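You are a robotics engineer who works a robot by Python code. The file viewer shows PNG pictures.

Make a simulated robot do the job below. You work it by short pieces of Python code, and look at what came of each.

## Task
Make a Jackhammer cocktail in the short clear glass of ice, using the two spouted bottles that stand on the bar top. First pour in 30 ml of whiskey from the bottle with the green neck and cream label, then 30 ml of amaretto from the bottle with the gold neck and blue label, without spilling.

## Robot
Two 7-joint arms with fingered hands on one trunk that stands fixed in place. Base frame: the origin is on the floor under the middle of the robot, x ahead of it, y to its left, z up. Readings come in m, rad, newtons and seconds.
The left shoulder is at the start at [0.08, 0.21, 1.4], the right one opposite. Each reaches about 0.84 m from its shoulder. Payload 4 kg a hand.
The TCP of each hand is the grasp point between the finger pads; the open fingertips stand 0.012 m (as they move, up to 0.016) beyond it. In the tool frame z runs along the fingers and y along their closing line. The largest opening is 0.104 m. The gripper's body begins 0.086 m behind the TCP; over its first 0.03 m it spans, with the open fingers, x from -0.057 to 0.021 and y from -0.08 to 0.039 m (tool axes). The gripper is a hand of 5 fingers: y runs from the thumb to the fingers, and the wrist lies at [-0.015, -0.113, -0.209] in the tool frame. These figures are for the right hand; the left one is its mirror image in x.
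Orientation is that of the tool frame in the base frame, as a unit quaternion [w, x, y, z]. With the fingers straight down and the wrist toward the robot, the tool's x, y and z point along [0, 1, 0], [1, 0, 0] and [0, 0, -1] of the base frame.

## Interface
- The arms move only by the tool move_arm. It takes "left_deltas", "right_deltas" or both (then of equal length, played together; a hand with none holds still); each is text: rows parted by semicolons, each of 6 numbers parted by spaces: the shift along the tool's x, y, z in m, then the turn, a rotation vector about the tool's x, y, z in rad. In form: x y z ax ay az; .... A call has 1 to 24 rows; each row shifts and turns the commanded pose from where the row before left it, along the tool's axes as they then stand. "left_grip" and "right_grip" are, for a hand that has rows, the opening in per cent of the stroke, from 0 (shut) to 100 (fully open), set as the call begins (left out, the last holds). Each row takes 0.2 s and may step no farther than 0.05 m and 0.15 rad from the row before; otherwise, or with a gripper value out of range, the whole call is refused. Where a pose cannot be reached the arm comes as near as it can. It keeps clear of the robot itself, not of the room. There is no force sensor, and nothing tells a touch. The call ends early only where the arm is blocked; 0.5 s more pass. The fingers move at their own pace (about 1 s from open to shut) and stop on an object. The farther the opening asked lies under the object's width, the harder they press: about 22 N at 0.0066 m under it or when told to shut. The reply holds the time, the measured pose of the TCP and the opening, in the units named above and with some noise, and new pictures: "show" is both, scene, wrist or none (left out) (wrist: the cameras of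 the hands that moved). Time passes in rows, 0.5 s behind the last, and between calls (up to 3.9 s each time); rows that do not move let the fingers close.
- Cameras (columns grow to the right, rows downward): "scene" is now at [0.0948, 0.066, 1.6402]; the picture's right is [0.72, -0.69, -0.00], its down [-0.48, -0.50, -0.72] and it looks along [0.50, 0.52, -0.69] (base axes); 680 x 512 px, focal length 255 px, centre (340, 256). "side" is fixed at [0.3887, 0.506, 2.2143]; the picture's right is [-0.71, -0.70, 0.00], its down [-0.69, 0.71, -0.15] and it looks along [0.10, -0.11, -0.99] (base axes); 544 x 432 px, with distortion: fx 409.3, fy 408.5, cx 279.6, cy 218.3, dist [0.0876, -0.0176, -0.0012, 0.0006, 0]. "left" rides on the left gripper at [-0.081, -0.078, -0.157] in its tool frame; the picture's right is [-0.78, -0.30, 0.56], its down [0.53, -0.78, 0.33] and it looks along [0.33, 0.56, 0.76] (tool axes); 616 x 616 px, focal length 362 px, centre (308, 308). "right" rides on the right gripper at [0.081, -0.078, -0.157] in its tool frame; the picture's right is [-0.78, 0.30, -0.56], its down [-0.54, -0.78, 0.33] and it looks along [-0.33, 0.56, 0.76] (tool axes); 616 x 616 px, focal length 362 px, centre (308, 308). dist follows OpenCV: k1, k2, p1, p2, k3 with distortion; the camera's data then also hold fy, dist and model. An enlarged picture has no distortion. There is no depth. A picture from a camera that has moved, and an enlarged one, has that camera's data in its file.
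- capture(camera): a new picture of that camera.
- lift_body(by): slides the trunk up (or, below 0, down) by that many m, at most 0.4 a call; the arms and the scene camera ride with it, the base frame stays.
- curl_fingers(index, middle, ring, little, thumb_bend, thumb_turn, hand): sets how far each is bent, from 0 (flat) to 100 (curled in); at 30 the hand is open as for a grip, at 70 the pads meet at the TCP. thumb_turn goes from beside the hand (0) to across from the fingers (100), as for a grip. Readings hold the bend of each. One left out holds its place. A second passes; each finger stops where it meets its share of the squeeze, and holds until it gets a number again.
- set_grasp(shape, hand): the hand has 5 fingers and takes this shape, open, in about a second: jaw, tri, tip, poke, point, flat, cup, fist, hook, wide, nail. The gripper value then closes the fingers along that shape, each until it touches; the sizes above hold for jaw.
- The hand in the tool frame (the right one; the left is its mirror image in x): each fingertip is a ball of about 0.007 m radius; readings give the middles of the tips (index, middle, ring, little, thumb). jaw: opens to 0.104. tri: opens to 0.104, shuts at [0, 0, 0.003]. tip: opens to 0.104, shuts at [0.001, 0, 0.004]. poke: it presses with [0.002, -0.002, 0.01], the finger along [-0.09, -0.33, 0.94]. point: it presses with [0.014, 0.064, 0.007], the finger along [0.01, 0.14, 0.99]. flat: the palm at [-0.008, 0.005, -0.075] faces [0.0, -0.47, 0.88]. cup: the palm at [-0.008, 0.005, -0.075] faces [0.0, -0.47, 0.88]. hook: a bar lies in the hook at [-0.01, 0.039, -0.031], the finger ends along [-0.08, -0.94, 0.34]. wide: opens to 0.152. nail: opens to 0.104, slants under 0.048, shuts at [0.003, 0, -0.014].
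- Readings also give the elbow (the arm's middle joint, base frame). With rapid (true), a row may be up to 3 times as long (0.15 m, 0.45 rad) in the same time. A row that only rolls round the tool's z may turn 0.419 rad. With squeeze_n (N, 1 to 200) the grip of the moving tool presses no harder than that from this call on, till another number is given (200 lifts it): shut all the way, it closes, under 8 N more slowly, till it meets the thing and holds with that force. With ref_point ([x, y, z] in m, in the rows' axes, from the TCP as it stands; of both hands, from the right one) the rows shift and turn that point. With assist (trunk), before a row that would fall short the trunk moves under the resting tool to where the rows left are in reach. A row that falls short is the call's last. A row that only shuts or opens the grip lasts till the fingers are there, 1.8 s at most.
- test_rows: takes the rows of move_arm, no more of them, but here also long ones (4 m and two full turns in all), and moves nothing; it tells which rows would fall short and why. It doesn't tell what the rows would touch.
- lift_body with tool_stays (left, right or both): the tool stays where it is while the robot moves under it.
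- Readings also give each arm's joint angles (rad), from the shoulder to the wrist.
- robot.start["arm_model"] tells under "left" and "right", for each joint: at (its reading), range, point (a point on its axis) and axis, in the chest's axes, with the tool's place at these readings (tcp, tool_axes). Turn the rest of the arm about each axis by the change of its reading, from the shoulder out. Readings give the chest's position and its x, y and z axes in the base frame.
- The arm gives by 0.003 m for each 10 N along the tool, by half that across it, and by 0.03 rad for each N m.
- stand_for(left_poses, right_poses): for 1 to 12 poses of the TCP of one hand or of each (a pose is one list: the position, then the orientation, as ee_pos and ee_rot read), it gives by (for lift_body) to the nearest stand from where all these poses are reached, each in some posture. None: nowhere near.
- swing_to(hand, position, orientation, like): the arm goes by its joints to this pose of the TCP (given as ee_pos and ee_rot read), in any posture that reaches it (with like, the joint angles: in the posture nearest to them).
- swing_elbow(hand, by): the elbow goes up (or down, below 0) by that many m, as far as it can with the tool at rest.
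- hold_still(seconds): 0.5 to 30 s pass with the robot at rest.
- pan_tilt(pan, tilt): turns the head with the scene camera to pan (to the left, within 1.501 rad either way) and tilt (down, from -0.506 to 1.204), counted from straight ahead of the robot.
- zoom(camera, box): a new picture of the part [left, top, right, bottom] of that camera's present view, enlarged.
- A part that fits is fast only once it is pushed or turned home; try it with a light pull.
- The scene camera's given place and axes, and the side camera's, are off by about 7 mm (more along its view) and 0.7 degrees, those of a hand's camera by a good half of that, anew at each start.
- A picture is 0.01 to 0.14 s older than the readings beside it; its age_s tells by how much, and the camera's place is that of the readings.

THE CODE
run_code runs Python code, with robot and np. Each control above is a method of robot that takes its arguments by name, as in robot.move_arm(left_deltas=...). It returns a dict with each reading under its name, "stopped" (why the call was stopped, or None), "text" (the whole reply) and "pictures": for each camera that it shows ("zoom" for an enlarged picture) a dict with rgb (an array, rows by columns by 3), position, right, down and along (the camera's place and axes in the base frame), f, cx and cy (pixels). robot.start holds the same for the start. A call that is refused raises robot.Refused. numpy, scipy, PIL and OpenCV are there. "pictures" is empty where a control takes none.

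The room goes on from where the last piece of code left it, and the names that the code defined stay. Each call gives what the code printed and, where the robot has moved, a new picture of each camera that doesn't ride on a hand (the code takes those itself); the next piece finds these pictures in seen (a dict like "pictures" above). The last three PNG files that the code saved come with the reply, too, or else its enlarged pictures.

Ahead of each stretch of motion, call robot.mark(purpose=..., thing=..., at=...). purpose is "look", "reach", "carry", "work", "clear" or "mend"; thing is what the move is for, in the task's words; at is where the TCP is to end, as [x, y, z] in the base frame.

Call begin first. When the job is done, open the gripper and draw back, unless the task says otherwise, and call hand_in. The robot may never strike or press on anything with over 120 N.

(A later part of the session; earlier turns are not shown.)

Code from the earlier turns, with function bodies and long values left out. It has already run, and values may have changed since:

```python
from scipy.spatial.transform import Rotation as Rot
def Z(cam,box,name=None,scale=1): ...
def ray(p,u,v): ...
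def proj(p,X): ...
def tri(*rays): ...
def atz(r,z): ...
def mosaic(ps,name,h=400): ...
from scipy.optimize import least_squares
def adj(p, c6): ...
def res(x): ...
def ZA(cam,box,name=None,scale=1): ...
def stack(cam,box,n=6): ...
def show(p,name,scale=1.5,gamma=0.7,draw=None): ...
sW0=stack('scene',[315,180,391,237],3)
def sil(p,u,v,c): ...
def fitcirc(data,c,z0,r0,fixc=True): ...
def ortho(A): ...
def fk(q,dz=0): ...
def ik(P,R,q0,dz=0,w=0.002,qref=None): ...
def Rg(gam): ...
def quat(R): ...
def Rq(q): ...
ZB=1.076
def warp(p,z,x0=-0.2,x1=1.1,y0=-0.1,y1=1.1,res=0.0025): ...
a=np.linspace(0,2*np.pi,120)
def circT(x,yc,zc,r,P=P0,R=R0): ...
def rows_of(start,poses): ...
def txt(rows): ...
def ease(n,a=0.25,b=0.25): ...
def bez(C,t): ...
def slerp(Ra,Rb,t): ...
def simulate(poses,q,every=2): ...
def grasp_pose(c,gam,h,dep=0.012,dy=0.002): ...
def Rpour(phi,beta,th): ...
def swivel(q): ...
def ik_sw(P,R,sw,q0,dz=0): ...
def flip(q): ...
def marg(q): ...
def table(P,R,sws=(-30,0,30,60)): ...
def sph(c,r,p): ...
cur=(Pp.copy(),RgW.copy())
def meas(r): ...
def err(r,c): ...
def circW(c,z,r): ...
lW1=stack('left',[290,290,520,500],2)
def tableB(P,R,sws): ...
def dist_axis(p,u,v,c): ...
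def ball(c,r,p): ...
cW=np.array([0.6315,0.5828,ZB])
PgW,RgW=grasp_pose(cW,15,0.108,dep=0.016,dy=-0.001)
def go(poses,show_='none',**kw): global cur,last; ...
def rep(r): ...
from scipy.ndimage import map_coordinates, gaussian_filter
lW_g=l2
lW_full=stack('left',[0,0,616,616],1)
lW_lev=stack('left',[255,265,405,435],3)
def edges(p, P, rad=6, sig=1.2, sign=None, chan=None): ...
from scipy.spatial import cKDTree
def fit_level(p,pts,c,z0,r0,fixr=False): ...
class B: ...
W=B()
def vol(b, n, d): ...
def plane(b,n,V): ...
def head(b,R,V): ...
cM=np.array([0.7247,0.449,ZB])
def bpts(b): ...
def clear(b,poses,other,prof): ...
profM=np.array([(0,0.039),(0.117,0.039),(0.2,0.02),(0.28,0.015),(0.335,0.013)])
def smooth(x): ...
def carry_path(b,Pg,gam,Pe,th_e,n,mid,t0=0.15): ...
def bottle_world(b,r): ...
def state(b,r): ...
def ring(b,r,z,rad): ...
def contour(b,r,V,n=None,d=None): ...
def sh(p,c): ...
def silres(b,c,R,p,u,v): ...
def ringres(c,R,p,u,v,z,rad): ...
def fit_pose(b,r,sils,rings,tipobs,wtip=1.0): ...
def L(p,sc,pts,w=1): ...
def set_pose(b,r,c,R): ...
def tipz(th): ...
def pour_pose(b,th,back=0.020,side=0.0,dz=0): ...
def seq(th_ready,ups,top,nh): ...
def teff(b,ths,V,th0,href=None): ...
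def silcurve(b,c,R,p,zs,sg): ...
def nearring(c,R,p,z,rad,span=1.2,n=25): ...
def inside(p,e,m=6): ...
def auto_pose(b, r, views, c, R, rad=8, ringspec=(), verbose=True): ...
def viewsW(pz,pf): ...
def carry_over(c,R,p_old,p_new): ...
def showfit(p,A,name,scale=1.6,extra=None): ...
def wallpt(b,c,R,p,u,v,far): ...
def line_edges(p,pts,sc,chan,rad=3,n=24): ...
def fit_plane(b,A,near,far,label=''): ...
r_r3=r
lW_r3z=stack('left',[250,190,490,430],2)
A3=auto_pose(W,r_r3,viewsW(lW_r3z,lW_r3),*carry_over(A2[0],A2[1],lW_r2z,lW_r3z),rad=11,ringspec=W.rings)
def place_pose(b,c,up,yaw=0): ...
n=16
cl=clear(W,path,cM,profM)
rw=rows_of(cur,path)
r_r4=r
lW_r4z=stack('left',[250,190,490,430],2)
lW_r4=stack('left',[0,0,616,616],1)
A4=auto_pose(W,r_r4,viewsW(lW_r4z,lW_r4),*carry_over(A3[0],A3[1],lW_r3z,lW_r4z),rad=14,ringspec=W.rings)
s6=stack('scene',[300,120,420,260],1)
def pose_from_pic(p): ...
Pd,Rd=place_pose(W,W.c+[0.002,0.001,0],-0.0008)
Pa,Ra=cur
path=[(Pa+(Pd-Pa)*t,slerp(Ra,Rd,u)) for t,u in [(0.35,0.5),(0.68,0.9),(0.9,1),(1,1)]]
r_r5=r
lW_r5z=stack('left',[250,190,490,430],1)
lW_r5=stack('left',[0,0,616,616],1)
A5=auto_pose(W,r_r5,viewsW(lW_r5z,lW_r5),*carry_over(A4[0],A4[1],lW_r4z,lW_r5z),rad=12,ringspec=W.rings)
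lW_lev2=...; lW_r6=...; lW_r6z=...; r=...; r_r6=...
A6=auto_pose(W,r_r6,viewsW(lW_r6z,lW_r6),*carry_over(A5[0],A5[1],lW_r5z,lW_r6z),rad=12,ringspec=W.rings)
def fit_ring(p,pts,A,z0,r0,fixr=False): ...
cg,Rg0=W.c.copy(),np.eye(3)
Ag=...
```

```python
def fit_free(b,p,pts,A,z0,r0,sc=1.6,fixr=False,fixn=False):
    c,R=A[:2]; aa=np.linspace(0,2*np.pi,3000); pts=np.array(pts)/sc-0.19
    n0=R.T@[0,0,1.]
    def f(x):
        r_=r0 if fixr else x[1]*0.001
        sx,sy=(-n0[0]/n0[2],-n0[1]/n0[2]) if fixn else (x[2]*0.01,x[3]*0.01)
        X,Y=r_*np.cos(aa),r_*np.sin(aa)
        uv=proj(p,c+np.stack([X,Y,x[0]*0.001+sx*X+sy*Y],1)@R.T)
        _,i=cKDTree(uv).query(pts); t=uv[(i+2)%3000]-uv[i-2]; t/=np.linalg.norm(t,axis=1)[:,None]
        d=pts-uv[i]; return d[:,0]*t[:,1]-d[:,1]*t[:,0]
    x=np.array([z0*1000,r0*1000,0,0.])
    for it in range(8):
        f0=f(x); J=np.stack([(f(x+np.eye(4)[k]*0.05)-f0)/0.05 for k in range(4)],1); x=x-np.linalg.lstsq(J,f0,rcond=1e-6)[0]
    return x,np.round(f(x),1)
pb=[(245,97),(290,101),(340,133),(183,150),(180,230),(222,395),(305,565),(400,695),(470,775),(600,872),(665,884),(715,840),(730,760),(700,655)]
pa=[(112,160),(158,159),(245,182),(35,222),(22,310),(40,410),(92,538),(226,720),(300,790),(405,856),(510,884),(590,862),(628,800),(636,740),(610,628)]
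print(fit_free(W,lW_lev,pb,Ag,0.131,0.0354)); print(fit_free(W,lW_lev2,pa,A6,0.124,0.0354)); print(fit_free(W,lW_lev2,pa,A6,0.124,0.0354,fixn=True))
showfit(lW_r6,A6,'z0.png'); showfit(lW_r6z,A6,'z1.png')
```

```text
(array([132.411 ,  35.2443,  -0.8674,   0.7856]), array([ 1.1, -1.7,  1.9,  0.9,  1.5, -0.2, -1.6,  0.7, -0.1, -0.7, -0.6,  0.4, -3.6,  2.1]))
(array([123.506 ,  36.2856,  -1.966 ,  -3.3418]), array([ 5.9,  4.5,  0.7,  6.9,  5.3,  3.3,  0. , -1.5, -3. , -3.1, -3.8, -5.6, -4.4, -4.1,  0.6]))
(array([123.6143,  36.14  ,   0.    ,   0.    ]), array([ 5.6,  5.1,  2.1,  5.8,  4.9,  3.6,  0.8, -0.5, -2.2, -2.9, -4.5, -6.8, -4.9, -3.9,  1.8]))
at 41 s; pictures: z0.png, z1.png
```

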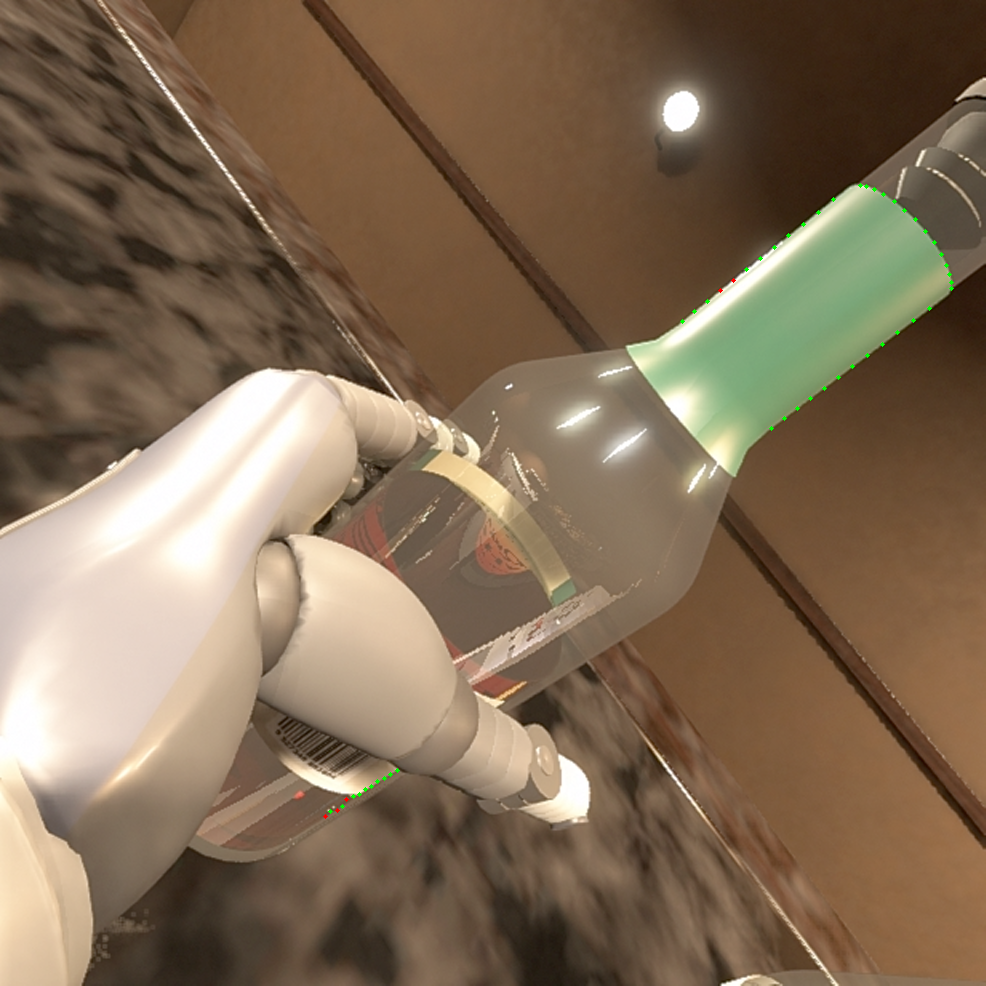

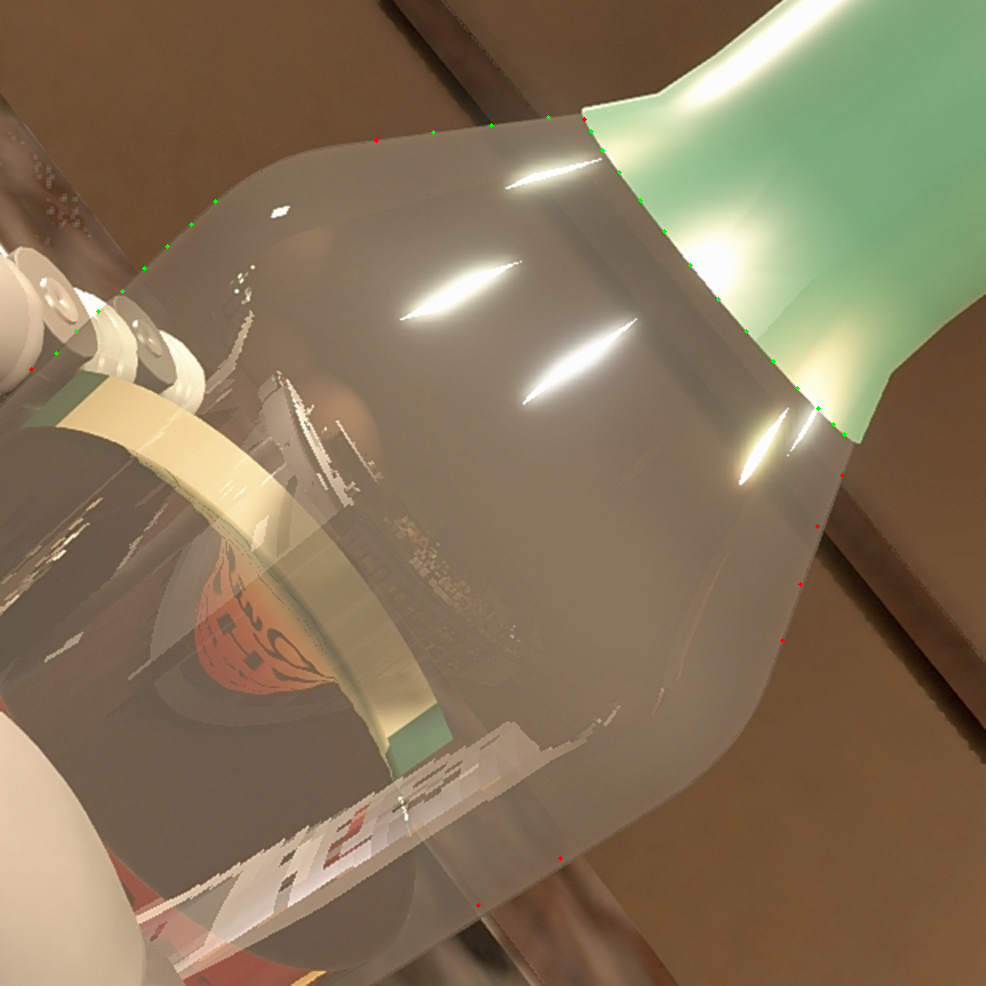

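```python
A6=auto_pose(W,r_r6,viewsW(lW_r6z,lW_r6),A6[0],A6[1],rad=14,ringspec=W.rings)
A6=auto_pose(W,r_r6,viewsW(lW_r6z,lW_r6),A6[0],A6[1],rad=8,ringspec=W.rings); print(A6[0]-W.c)
print(fit_free(W,lW_lev2,pa,A6,0.124,0.0354))
print('after label',fit_ring(lW_lev2,[(192,83),(227,89),(340,140),(450,228),(550,338),(620,440),(666,527),(686,574)],A6,0.133,0.0377,True))
showfit(lW_r6z,A6,'z1.png')
```

```text
pose n 85 med 0.00013 tilt 1.69 az -118.86 tip-G [ 0.3185 -0.0795  0.2328]
pose n 85 med 0.00013 tilt 1.72 az -119.15 tip-G [ 0.3185 -0.0795  0.2328]
[0.0024 0.0039 0.0002]
(array([123.4617,  36.3108,  -1.9995,  -3.4795]), array([ 6.1,  4.7,  0.8,  7.2,  5.5,  3.4,  0. , -1.6, -3.1, -3.3, -4. , -5.8, -4.5, -4.3,  0.5]))
after label (array([131.0539,  37.7   ]), array([ 0.5,  0.7,  1.2,  2. ,  1.2, -0.2, -1.9, -3.3]))
at 41 s; pictures: z1.png
```

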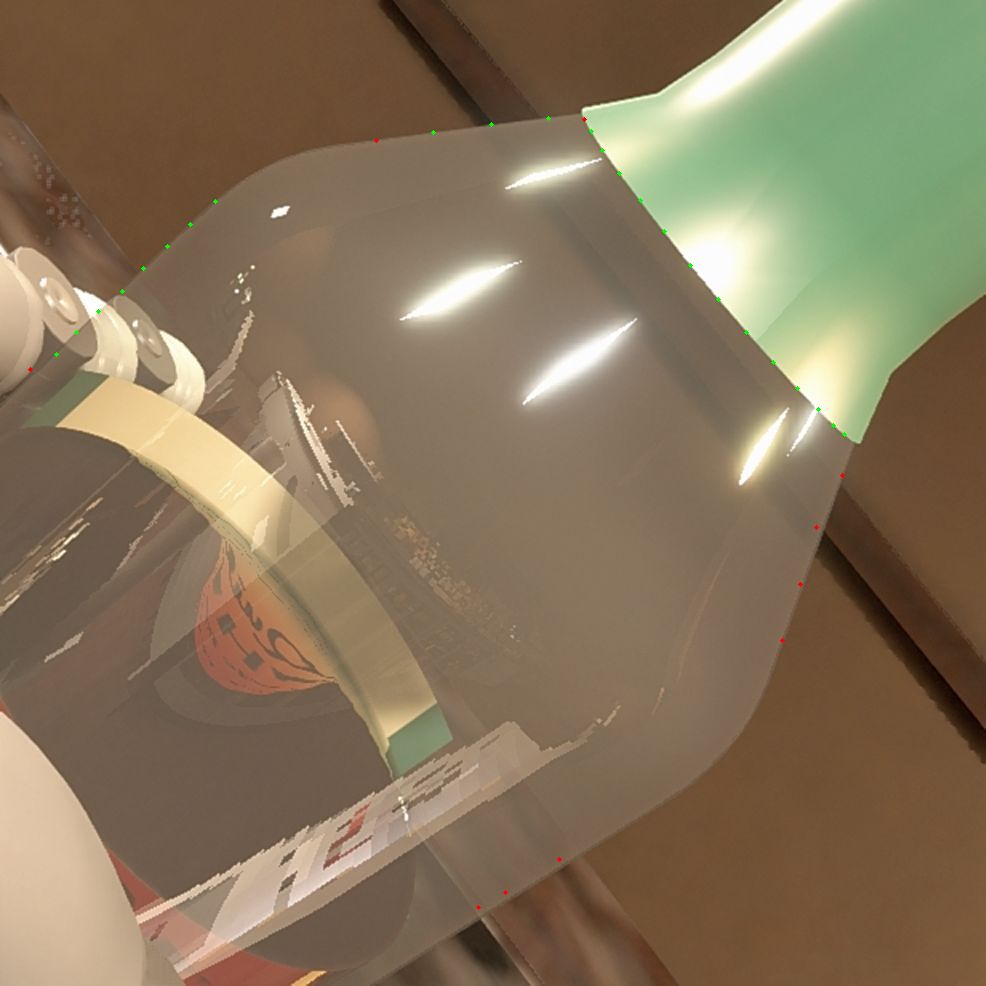

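```python
def ring_px(c,R,p,pts,z,rad,sx=0,sy=0):
    aa=np.linspace(0,2*np.pi,3000); X,Y=rad*np.cos(aa),rad*np.sin(aa)
    uv=proj(p,c+np.stack([X,Y,z+sx*X+sy*Y],1)@R.T)
    _,i=cKDTree(uv).query(pts); t=uv[(i+2)%3000]-uv[i-2]; t/=np.linalg.norm(t,axis=1)[:,None]
    d=pts-uv[i]; return (d[:,0]*t[:,1]-d[:,1]*t[:,0])*0.16/p['f']
def joint(b,A,extra,p,lev,lab,z0,rl=0.03525):
    c0,R0_=A[:2]; piv=c0+R0_[:,2]*0.17
    sils=[t for t,e in zip(A[2],A[4]) if abs(e)<0.0012]+extra; rings=A[3]
    lev=np.array(lev)/1.6-0.19; lab=np.array(lab)/1.6-0.19
    def f(x):
        D=Rot.from_rotvec(x[3]*R0_[:,0]+x[4]*R0_[:,1]).as_matrix(); c=piv+x[:3]+D@(c0-piv); R=D@R0_
        return np.r_[[w*silres(b,c,R,q,u,v) for q,u,v,w in sils],[w*ringres(c,R,q,u,v,z,ra) for q,u,v,z,ra,w in rings],2*ring_px(c,R,p,lev,x[5],rl,x[7],x[8]),2*ring_px(c,R,p,lab,x[6],0.0377)]
    x=np.r_[np.zeros(5),z0,0.1328,0,0]; st=np.array([1e-4]*3+[1e-3]*2+[5e-5]*2+[1e-3]*2)
    for it in range(6):
        f0=f(x); J=np.stack([(f(x+np.eye(9)[k]*st[k])-f0)/st[k] for k in range(9)],1); x=x-np.linalg.lstsq(J,f0,rcond=None)[0]
    return np.round(x*1000,2),round(f(x).std()*1000,3),np.round(f(x)[-len(lev)-len(lab):]*500,2)
labb=[(265,73),(297,88),(400,160),(500,265),(580,380),(697,588),(717,636)]; laba=[(192,83),(227,89),(340,140),(450,228),(550,338),(620,440),(666,527),(686,574)]
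print(joint(W,Ag,[],lW_lev,pb,labb,0.1324))
print(joint(W,A6,L(lW_lev2,1.6,[(735,803),(850,728),(980,652),(520,938)],2),lW_lev2,pa,laba,0.1245))
```

```text
(array([  0.01,  -0.01,   0.01,  -1.5 ,   1.78, 132.43, 132.9 ,  -7.34,   8.85]), np.float64(0.205), array([ 0.14, -0.21,  0.22,  0.12,  0.19, -0.03, -0.2 ,  0.08, -0.01, -0.06, -0.04,  0.08, -0.43,  0.25, -0.2 , -0.02, -0.02,  0.01,  0.32, -0.01, -0.1 ]))
(array([ -1.01,  -1.79,  -0.08,  -4.34,   1.67, 124.86, 132.09,  -7.71, -15.3 ]), np.float64(0.48), array([ 0.03,  0.15,  0.03, -0.02,  0.14,  0.19,  0.03,  0.03, -0.15, -0.22, -0.43, -0.75, -0.51, -0.38,  0.37, -0.04, -0.03,  0.03,  0.16,  0.12,  0.04,
       -0.08, -0.19]))
at 41 s; pictures: none, as the robot has not moved
```

```python
lW_a=stack('left',[215,215,545,545],4)
show(lW_a,'z0.png',scale=1.6,gamma=0.6); show(lW_g,'z1.png',scale=1.6,gamma=0.6)
print(lW_a['position'],lW_lev2['position'],lW_r6z['position'],lW_r6['position'])
```

```text
[0.5291 0.4705 1.2801] [0.5291 0.4705 1.2801] [0.5291 0.4705 1.2801] [0.5291 0.4705 1.2801]
at 41 s; pictures: z0.png, z1.png
```

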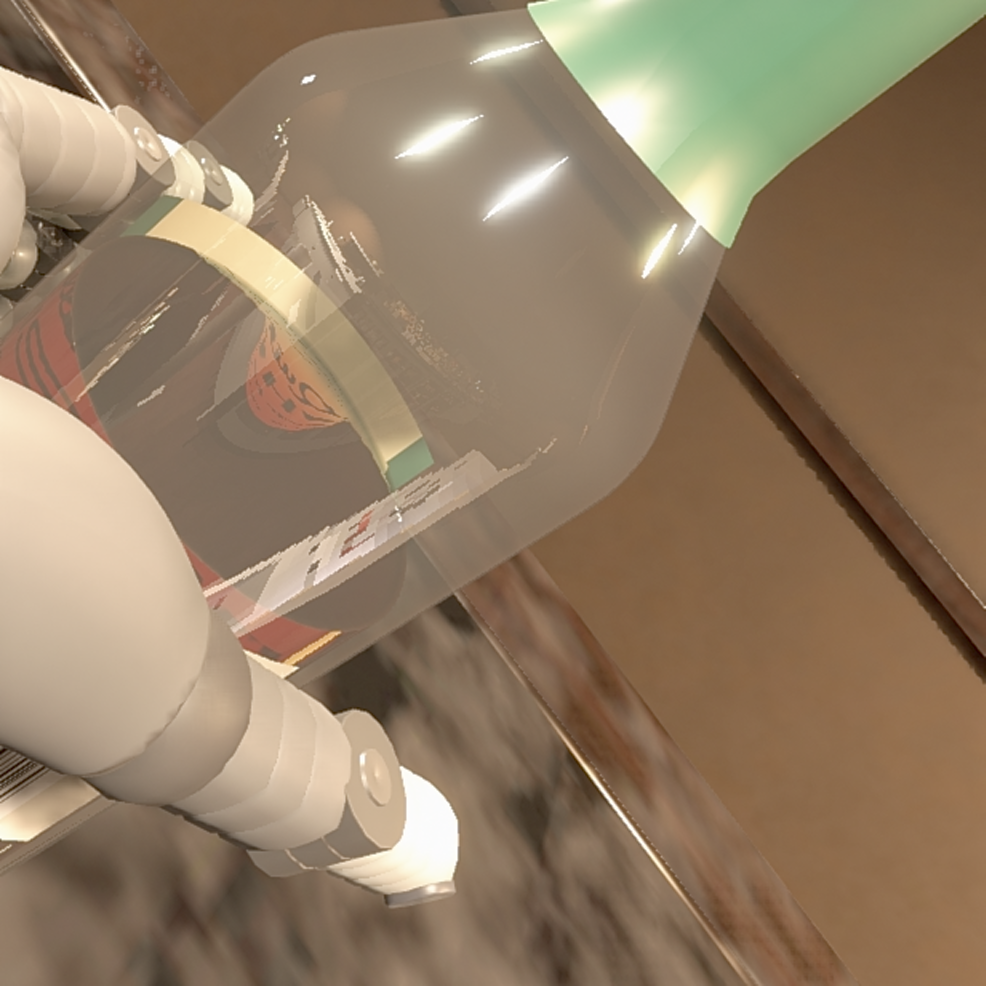

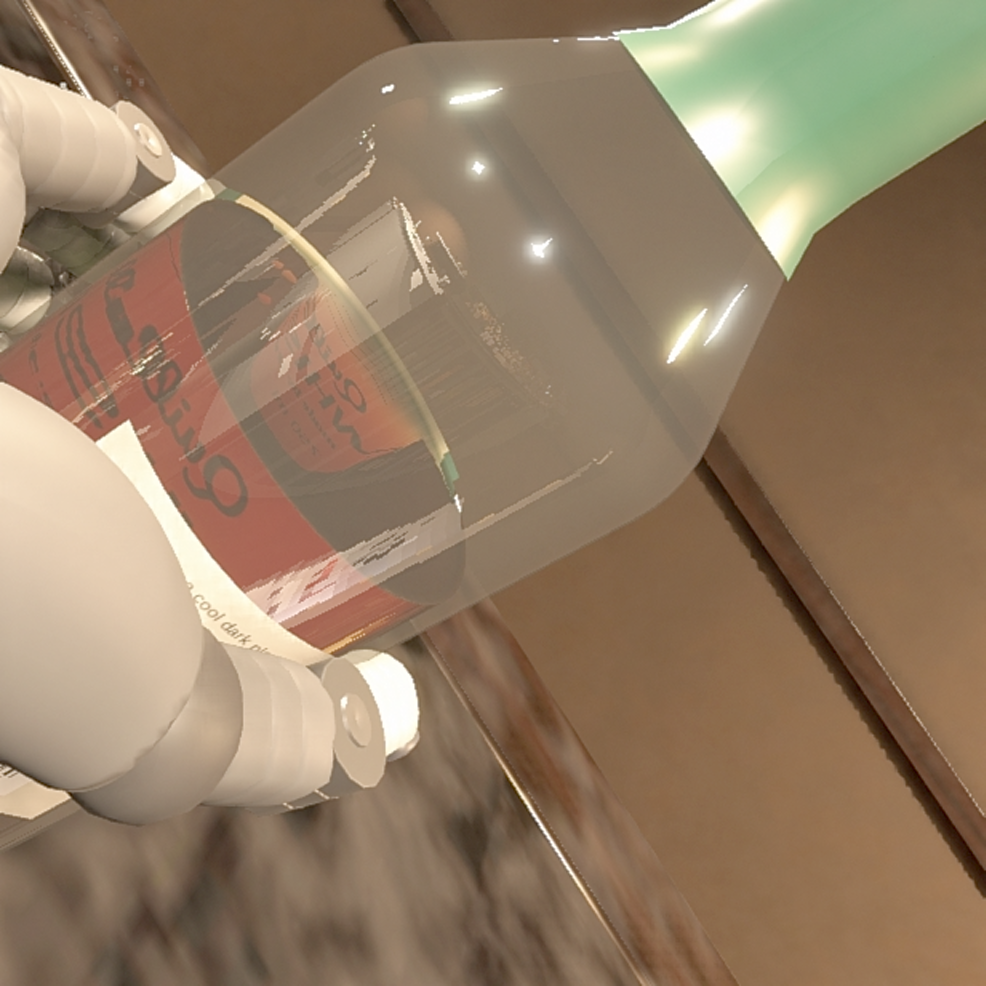

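```python
cWn=np.array([0.633,0.583,ZB]); profW=np.array([(0,0.0375),(0.167,0.0375),(0.2,0.018),(0.28,0.016),(0.335,0.013)])
# open hand as balls (x, y, z, radius) in the tool frame
def chain(pts,x,rad):
    out=[]
    for (a0,b0),(a1,b1) in zip(pts[:-1],pts[1:]):
        for t in np.linspace(0,1,5): out.append([x,a0+(a1-a0)*t,b0+(b1-b0)*t,rad])
    return out
HB=np.array(chain([(0.0577,0.003),(0.0534,-0.0113),(0.044,-0.035),(0.03,-0.079)],-0.005,0.0083)+chain([(0.059,0.004),(0.065,-0.0137),(0.0624,-0.042),(0.035,-0.08)],0.011,0.0085)+chain([(0.059,0.0),(0.065,-0.018),(0.06,-0.045),(0.035,-0.08)],0.028,0.0085)
  +chain([(-0.0584,0.002),(-0.0537,-0.018),(-0.0425,-0.0516)],0,0.009)+chain([(-0.040,-0.06),(-0.033,-0.09)],0,0.015)+chain([(0.022,-0.085),(-0.04,-0.125)],0.015,0.02)+[[0.015,-0.07,-0.15,0.036],[0.015,-0.113,-0.209,0.06],[-0.085,-0.082,-0.165,0.028]])
def hclear(poses):
    out=[]
    for p,r in poses:
        Q=p+HB[:,:3]@r.T
        out.append([(Q[:,2]-HB[:,3]).min()-ZB]+[(np.linalg.norm(Q[:,:2]-c[:2],axis=1)-np.interp(Q[:,2]-ZB,*pr.T)-HB[:,3]).min() for c,pr in((cWn,profW),(cM,profM))])
    return np.array(out)
gM=-15
PgM,RgM=grasp_pose(cM,gM,0.103,dep=0.013,dy=-0.001)
Pp,Rp=grasp_pose(cM,4,0.105,dep=-0.105,dy=0)
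Pa,Ra=cur
zb=Rg(15)[:,2]
path=[(bez([Pa,Pa-0.13*zb,Pa-0.17*zb+[0,-0.03,0],Pp-0.09*Rp[:,2]+[0,-0.005,0],Pp],t),slerp(Ra,Rp,smooth((t-0.15)/0.85))) for t in ease(14,0.25,0.2)]
print(np.c_[[p for p,_ in path],hclear(path)])
def approach(c,g0,g1,d0,d1,h0,h1,n,dy=-0.001):
    return [grasp_pose(c,g0+(g1-g0)*smooth((t-0.15)/0.85),h0+(h1-h0)*t,dep=d0+(d1-d0)*t,dy=dy*t) for t in ease(n,0.25,0.5)]
ap=approach(cM,4,gM,-0.105,0.013,0.105,0.103,9)
print(np.c_[[p for p,_ in ap],hclear(ap)])
rw=rows_of(cur,path+ap); print(np.linalg.norm(rw[:,:3],axis=1).max(),robot.test_rows(left_deltas=txt(rw))['text'])
pathM0=path
```

```text
[[0.6443 0.5858 1.1861 0.0503 0.003  0.0548]
 [0.6259 0.5804 1.1861 0.0503 0.0097 0.0634]
 [0.5987 0.5709 1.1861 0.0502 0.0179 0.0795]
 [0.5681 0.5566 1.1859 0.0499 0.0361 0.101 ]
 [0.546  0.5408 1.1857 0.0487 0.0529 0.1185]
 [0.532  0.5237 1.1852 0.0466 0.0646 0.1308]
 [0.526  0.5059 1.1846 0.044  0.0707 0.1374]
 [0.5275 0.488  1.1839 0.0408 0.0714 0.1385]
 [0.5363 0.471  1.1831 0.0376 0.068  0.1341]
 [0.5518 0.4564 1.1822 0.0344 0.0616 0.1243]
 [0.5735 0.4457 1.1815 0.0319 0.053  0.1088]
 [0.5976 0.441  1.1811 0.0304 0.0442 0.0897]
 [0.6141 0.4411 1.181  0.03   0.0389 0.0745]
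 [0.62   0.4417 1.181  0.03   0.0368 0.0695]]
[[0.6246 0.442  1.1809 0.0299 0.0353 0.0655]
 [0.6384 0.4431 1.1807 0.0297 0.0311 0.054 ]
 [0.6591 0.4474 1.1803 0.0293 0.0255 0.0381]
 [0.68   0.4521 1.18   0.029  0.0207 0.024 ]
 [0.7011 0.4535 1.1796 0.0286 0.0253 0.0138]
 [0.7173 0.4515 1.1794 0.0284 0.0329 0.0094]
 [0.7286 0.449  1.1792 0.0282 0.0358 0.006 ]
 [0.7353 0.4472 1.179  0.028  0.0386 0.0035]
 [0.7375 0.4466 1.179  0.028  0.0398 0.0027]]
0.033810722644078924 every row is in reach
left fingertips at the last pose, as now bent (base frame): [[0.755, 0.503, 1.185], [0.756, 0.502, 1.168], [0.753, 0.504, 1.151], [0.734, 0.503, 1.136], [0.724, 0.388, 1.179]]
at 41 s; pictures: scene, side
```

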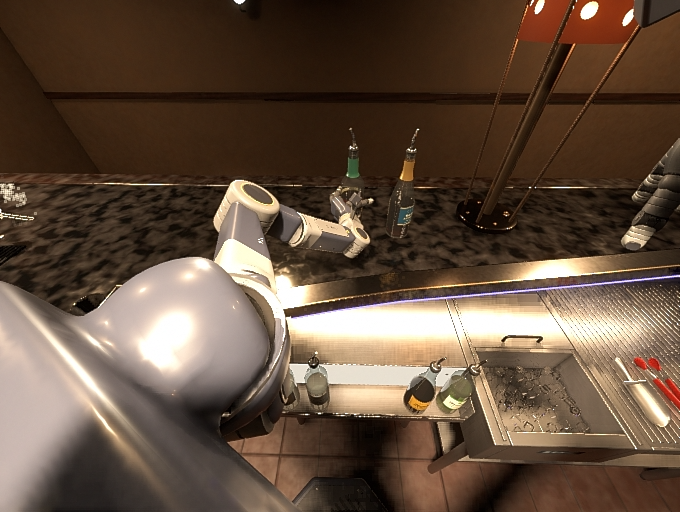

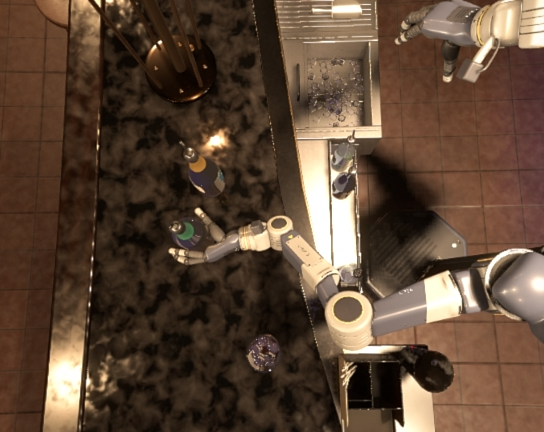

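```python
path=[(bez([Pa,Pa-0.115*zb,Pa-0.135*zb+[0,-0.025,0],Pp-0.065*Rp[:,2]+[0,0.0,0],Pp],t),slerp(Ra,Rp,smooth((t-0.15)/0.85))) for t in ease(13,0.3,0.2)]
hc=hclear(path); print(hc.T)
assert hc[4:,1].min()>0.028
robot.mark(purpose='reach',thing='amaretto bottle with the gold neck',at=[float(v) for v in PgM])
r=go(path); rep(r); r_m0=r
sW1=stack('scene',[315,180,391,237],3); show(sW1,'z0.png')
lM1=stack('left',[0,0,616,616],2); show(lM1,'z1.png',scale=1.6,draw=[(circW(cM,ZB,0.0393),(0,255,0)),(circW(cM,1.1987,0.036),(255,255,0)),(circW(cM,1.193,0.0393),(0,255,0))])
d9=stack('side',[160,130,290,265],2); show(d9,'z2.png',scale=2)
```

```text
[[0.0503 0.0503 0.0502 0.0499 0.0485 0.0461 0.0429 0.0394 0.0357 0.0326 0.0306 0.03   0.03  ]
 [0.0027 0.0086 0.0147 0.0266 0.0385 0.0454 0.0477 0.0468 0.045  0.0432 0.0408 0.0383 0.0368]
 [0.0545 0.0617 0.0747 0.0911 0.1047 0.1127 0.1156 0.1141 0.1087 0.0993 0.0857 0.074  0.0695]]
t 44.4 stopped None pos [0.62, 0.441, 1.1806] err [ 0.     -0.0007 -0.0004] [ 0.0029 -0.0013 -0.0019] w 0.0994 
 q [ 0.965  1.395 -2.253  1.468 -0.304 -1.391 -2.438] sw 114 el [0.2375, 0.4625, 1.3567] chest [0.0047, 0.0021, 1.3947] bend [30.0, 30.0, 30.0, 33.0, 33.0, 97.0]
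at 44 s; pictures: scene, side, z0.png, z1.png, z2.png
```

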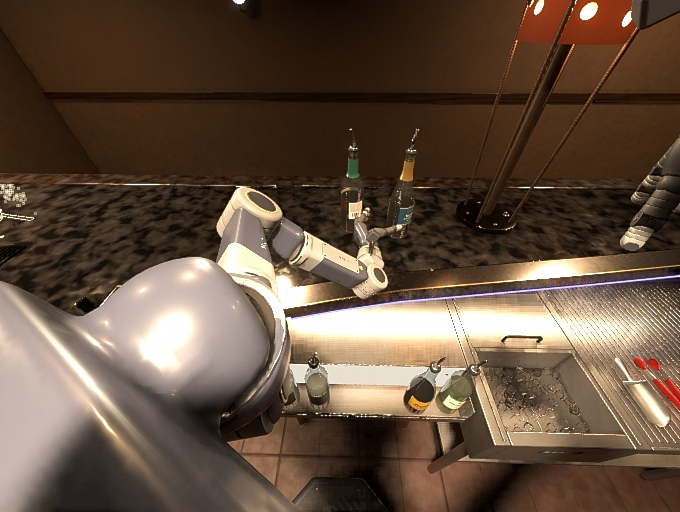

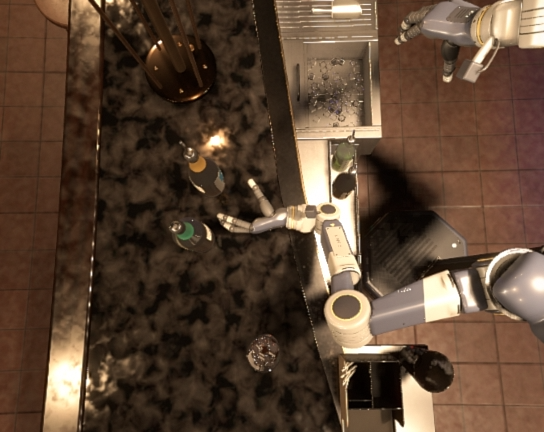

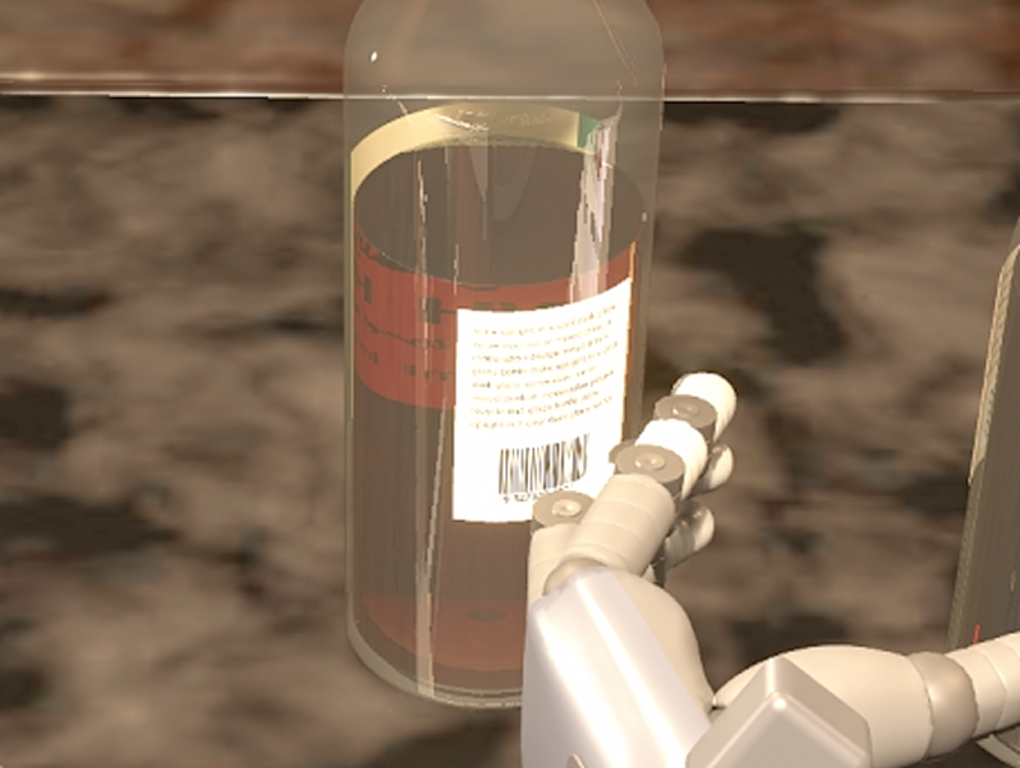

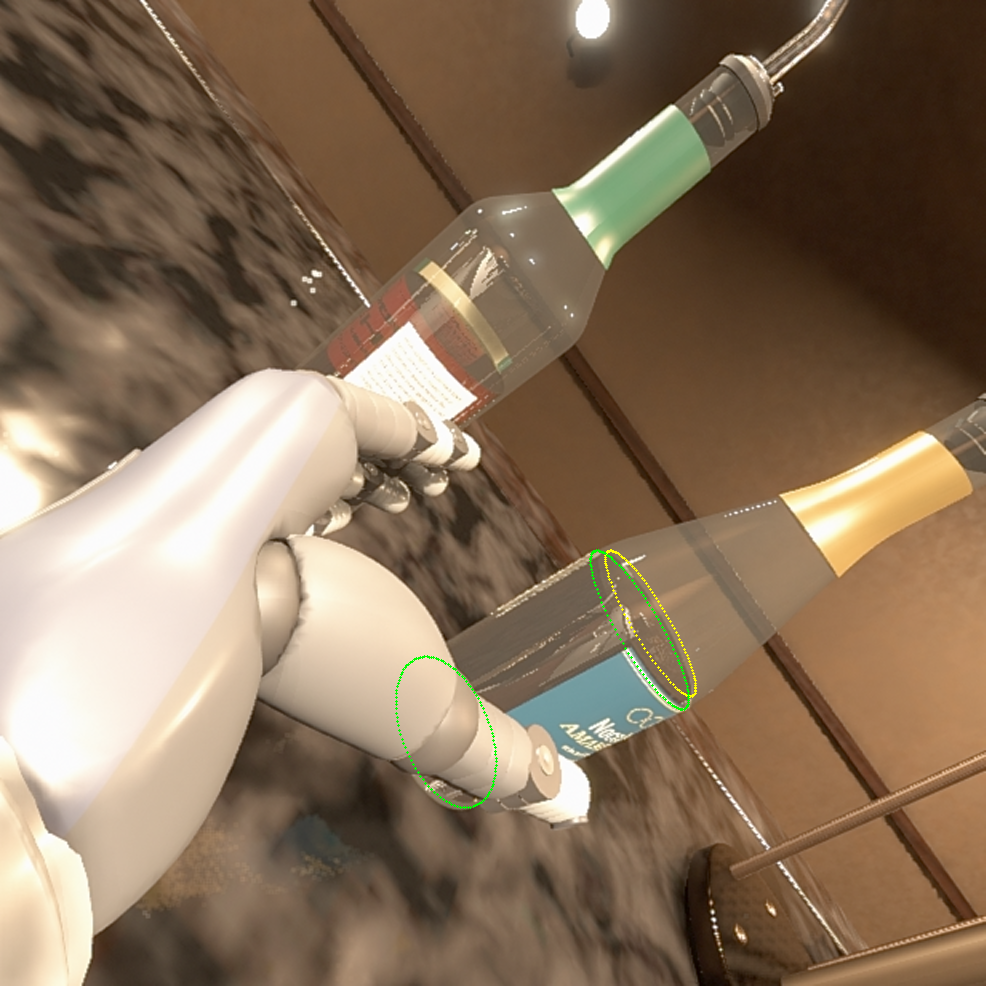

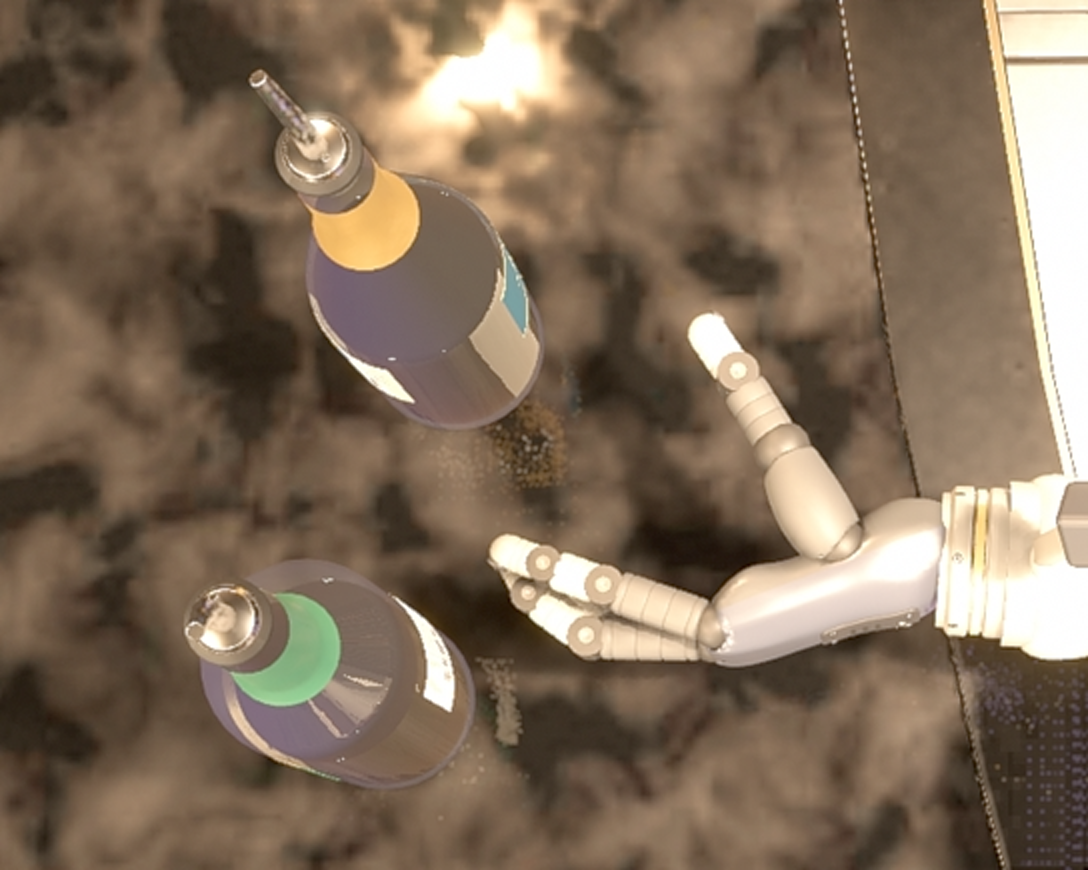

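```python
def zc(p,u,v,c,rad,far=False):
    o,d=ray(p,u,v); e=o[:2]-c[:2]; A_=d[:2]@d[:2]; B_=e@d[:2]; D=B_*B_-A_*(e@e-rad*rad)
    t=(-B_+(1 if far else -1)*np.sqrt(max(D,0)))/A_; return (o+t*d)[2]
def prof_edge(p,u,v0,v1,chan):
    im=p['rgb'][:,int(u/1.5)-3:int(u/1.5)+4].mean(1)@np.array(chan); g=np.gradient(gaussian_filter(im,0.8)); lo,hi=int(v0/1.5),int(v1/1.5); i=lo+np.argmax(g[lo:hi])
    return i+0.5*(g[i-1]-g[i+1])/(g[i-1]-2*g[i]+g[i+1])
out=[]
for p,c,u,lv,lb in((sW0,np.array([0.6302,0.5794]),545,(250,285),(305,335)),(sW1,np.array([0.6312,0.5784]),548,(270,297),(300,325))):
    v1=prof_edge(p,u,*lv,[1,-1,0]); v2=prof_edge(p,u,*lb,[0,1,1])
    out.append(zc(p,u/1.5,v1,c,0.0354)-zc(p,u/1.5,v2,c,0.0377)); print(v1*1.5,v2*1.5,out[-1])
print('scene: drop mm',(out[0]-out[1])*1000,'ml',(out[0]-out[1])*np.pi*0.0354**2*1e6)
print(r_m0['left_fingertips'])
lW_c=stack('left',[215,135,355,275],3); show(lW_c,'z0.png',scale=1.6)
lM1z=stack('left',[300,255,616,500],3); show(lM1z,'z1.png',scale=1.6)
lM1l=stack('left',[345,325,465,455],3); show(lM1l,'z2.png',scale=1.6)
```

```text
266.79616589011425 318.90735970457547 0.012786948319547076
281.953712569216 307.76370220081276 0.005561662806525591
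scene: drop mm 7.225285513021484 ml 28.445358396031757
[[-0.0059, 0.0589, 0.0036], [0.0106, 0.0591, 0.0037], [0.0282, 0.06, 0.0003], [0.0434, 0.054, -0.0181], [-0.0002, -0.0604, 0.0023]]
at 44 s; pictures: z0.png, z1.png, z2.png
```

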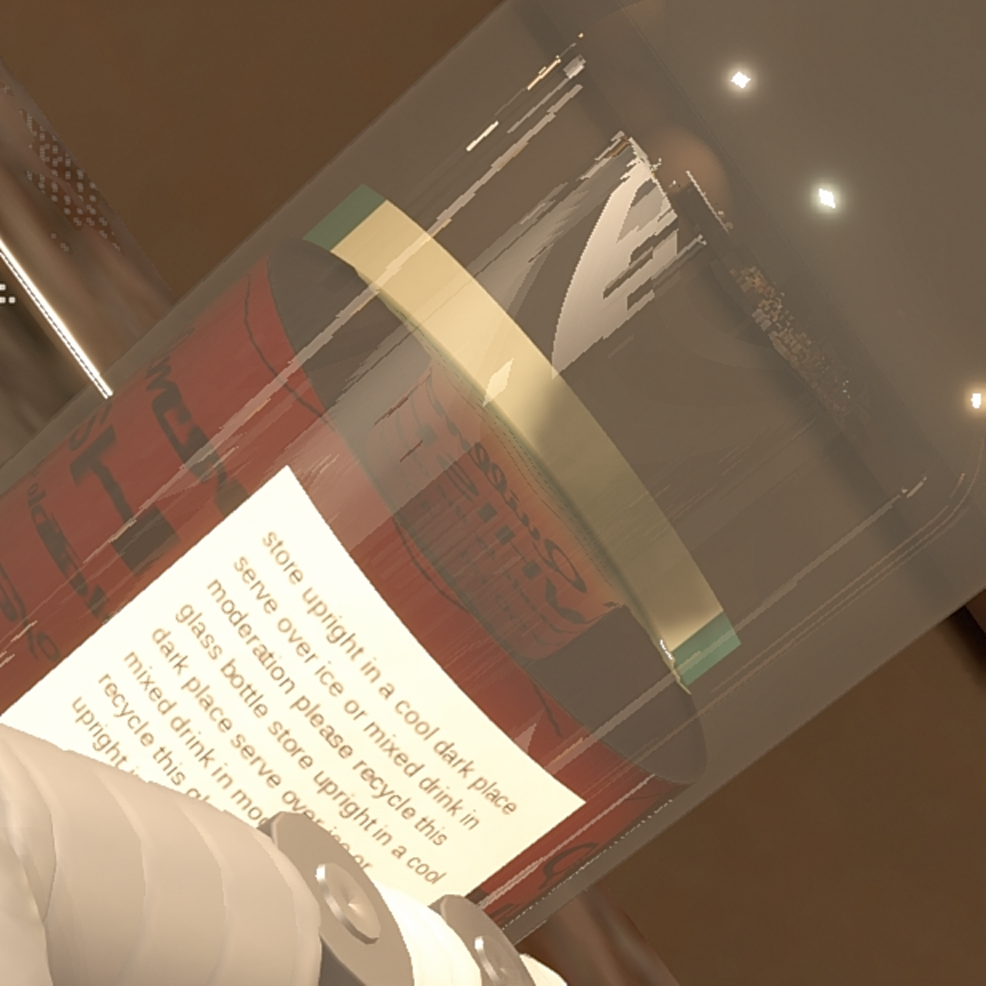

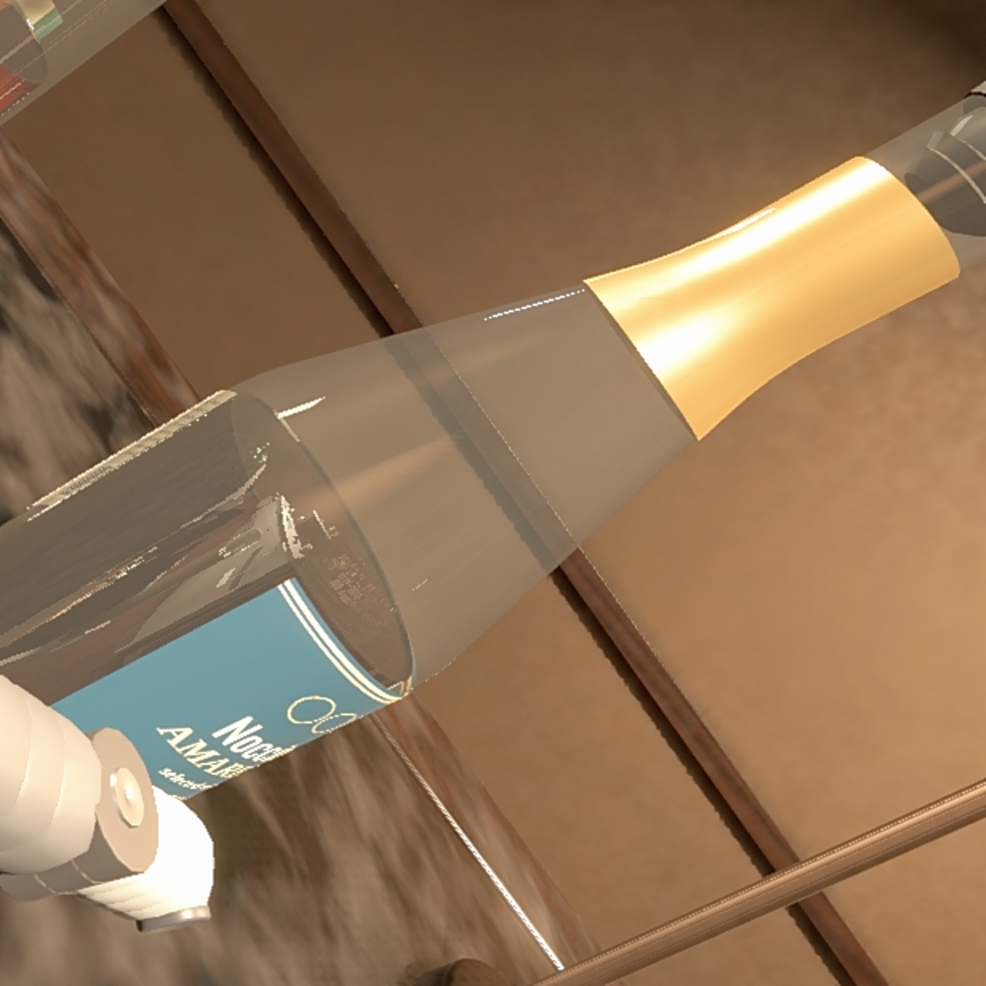

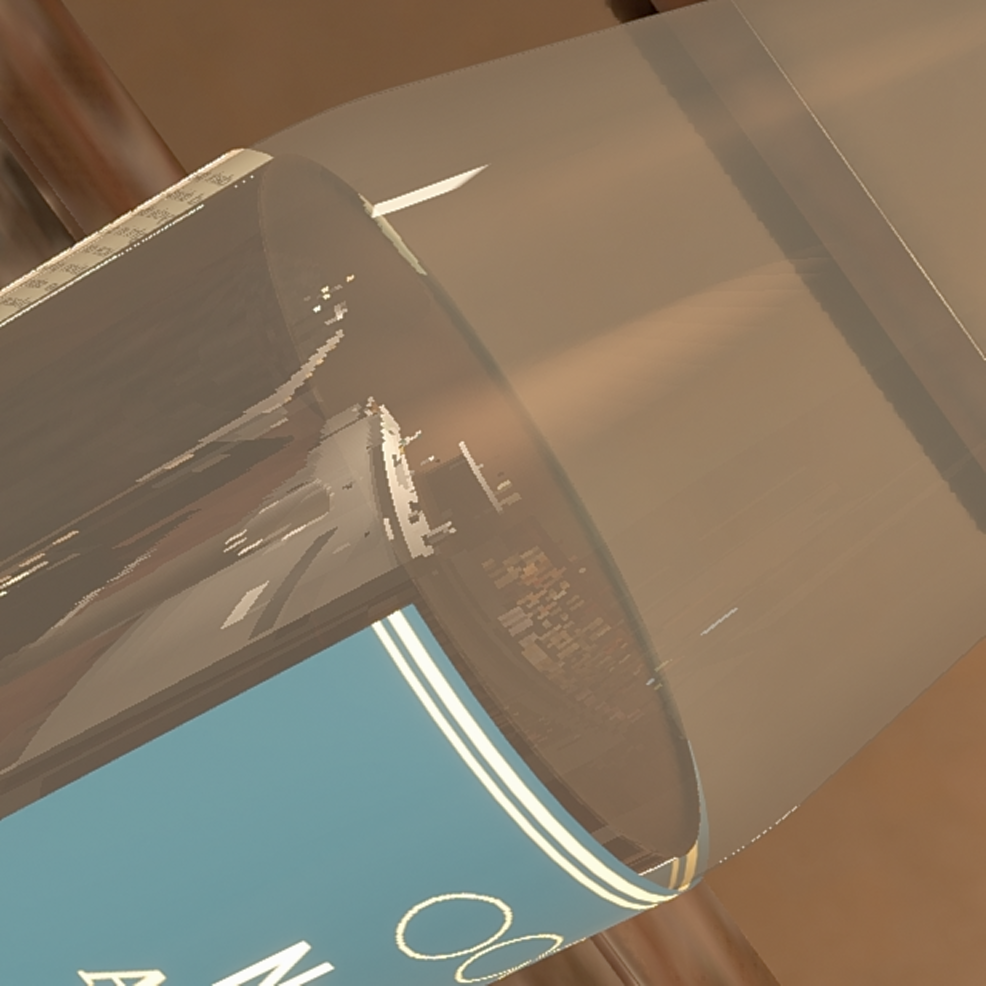

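```python
def gn(f,x,st,n=8):
    x=np.array(x,float); st=np.array(st,float)
    for it in range(n):
        f0=f(x); J=np.stack([(f(x+np.eye(len(x))[k]*st[k])-f0)/st[k] for k in range(len(x))],1); x=x-np.linalg.lstsq(J,f0,rcond=None)[0]
    return x,f(x)
def upright(p,lev,lab_near,lab_far,sils_,c0,z0):
    P_=lambda q:np.array(q)/1.6-0.19
    def f(x):
        c=np.array([x[0],x[1],W.c[2]]); R=Rot.from_rotvec([x[5],x[6],0]).as_matrix()
        k=0.24/0.16
        return np.r_[k*ring_px(c,R,p,P_(lev),x[2],0.03525),k*ring_px(c,R,p,P_(lab_near),x[3],0.0377),k*ring_px(c,R,p,P_(lab_far),x[4],0.0377),[silres(W,c,R,p,u,v) for u,v in P_(sils_)],0.03*x[5],0.03*x[6]]
    x,e=gn(f,[*c0[:2],z0,0.118,0.133,0,0],[1e-4]*5+[1e-3]*2); print(np.round(x*1000,2),'rms',(e.std()*1000).round(2)); return x
xb=upright(lW1,[(390,292),(372,320),(388,392),(450,495),(520,590),(580,653),(598,620),(575,545)],[(363,510),(410,587),(460,650),(514,698)],[(388,279),(566,506),(578,532)],[(0,505),(300,327),(500,207),(300,803),(560,680),(770,580)],cW,0.1324)
xa=upright(lW_c,[(268,265),(283,332),(330,430),(400,527),(470,612),(525,668),(600,740),(670,781),(706,762),(690,690),(305,238),(331,251)],[(288,465),(380,590),(480,705),(585,802)],[(365,184),(387,200),(470,272),(560,375),(640,483),(724,611),(741,644)],[(30,470),(470,27),(640,826),(940,622)],cWn,0.125)
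for k in (3,4): print('drop',((xb[2]-xb[k])-(xa[2]-xa[k]))*1000,'ml',((xb[2]-xb[k])-(xa[2]-xa[k]))*np.pi*0.0354**2*1e6)
print('amaretto outline')
ptsM=[(lM1z,u/1.6,v/1.6) for u,v in [(5,521),(100,463),(200,402),(232,388),(290,365),(420,327),(500,305),(583,281),(640,264),(700,242),(780,201),(855,157),(200,794),(300,747),(400,697),(440,670),(560,570),(630,503),(698,440),(745,398),(800,359),(880,315),(957,276)]]
for pp in ptsM: print(sil(*pp,cM),end=' ')
```

```text
[628.59 581.32 132.88 120.2  133.84  -6.24   3.44] rms 0.35
[633.34 582.43 122.39 117.34 129.76   9.64 -15.12] rms 0.49
drop 7.633232088491246 ml 30.051410713930892
drop 6.4052896596217685 ml 25.21710175604457
amaretto outline
(0.0391, 1.1247) (0.0393, 1.1561) (0.0395, 1.1867) (0.0384, 1.1953) (0.036, 1.2102) (0.0285, 1.2398) (0.0239, 1.2567) (0.0195, 1.2736) (0.0168, 1.2847) (0.0147, 1.2965) (0.0141, 1.3128) (0.0144, 1.328) (0.0405, 1.1395) (0.0403, 1.1672) (0.0396, 1.1933) (0.0381, 1.204) (0.0304, 1.2367) (0.0247, 1.256) (0.0196, 1.2739) (0.0165, 1.2857) (0.0146, 1.2981) (0.0141, 1.3141) (0.0141, 1.3284)
at 44 s; pictures: none, as the robot has not moved
```

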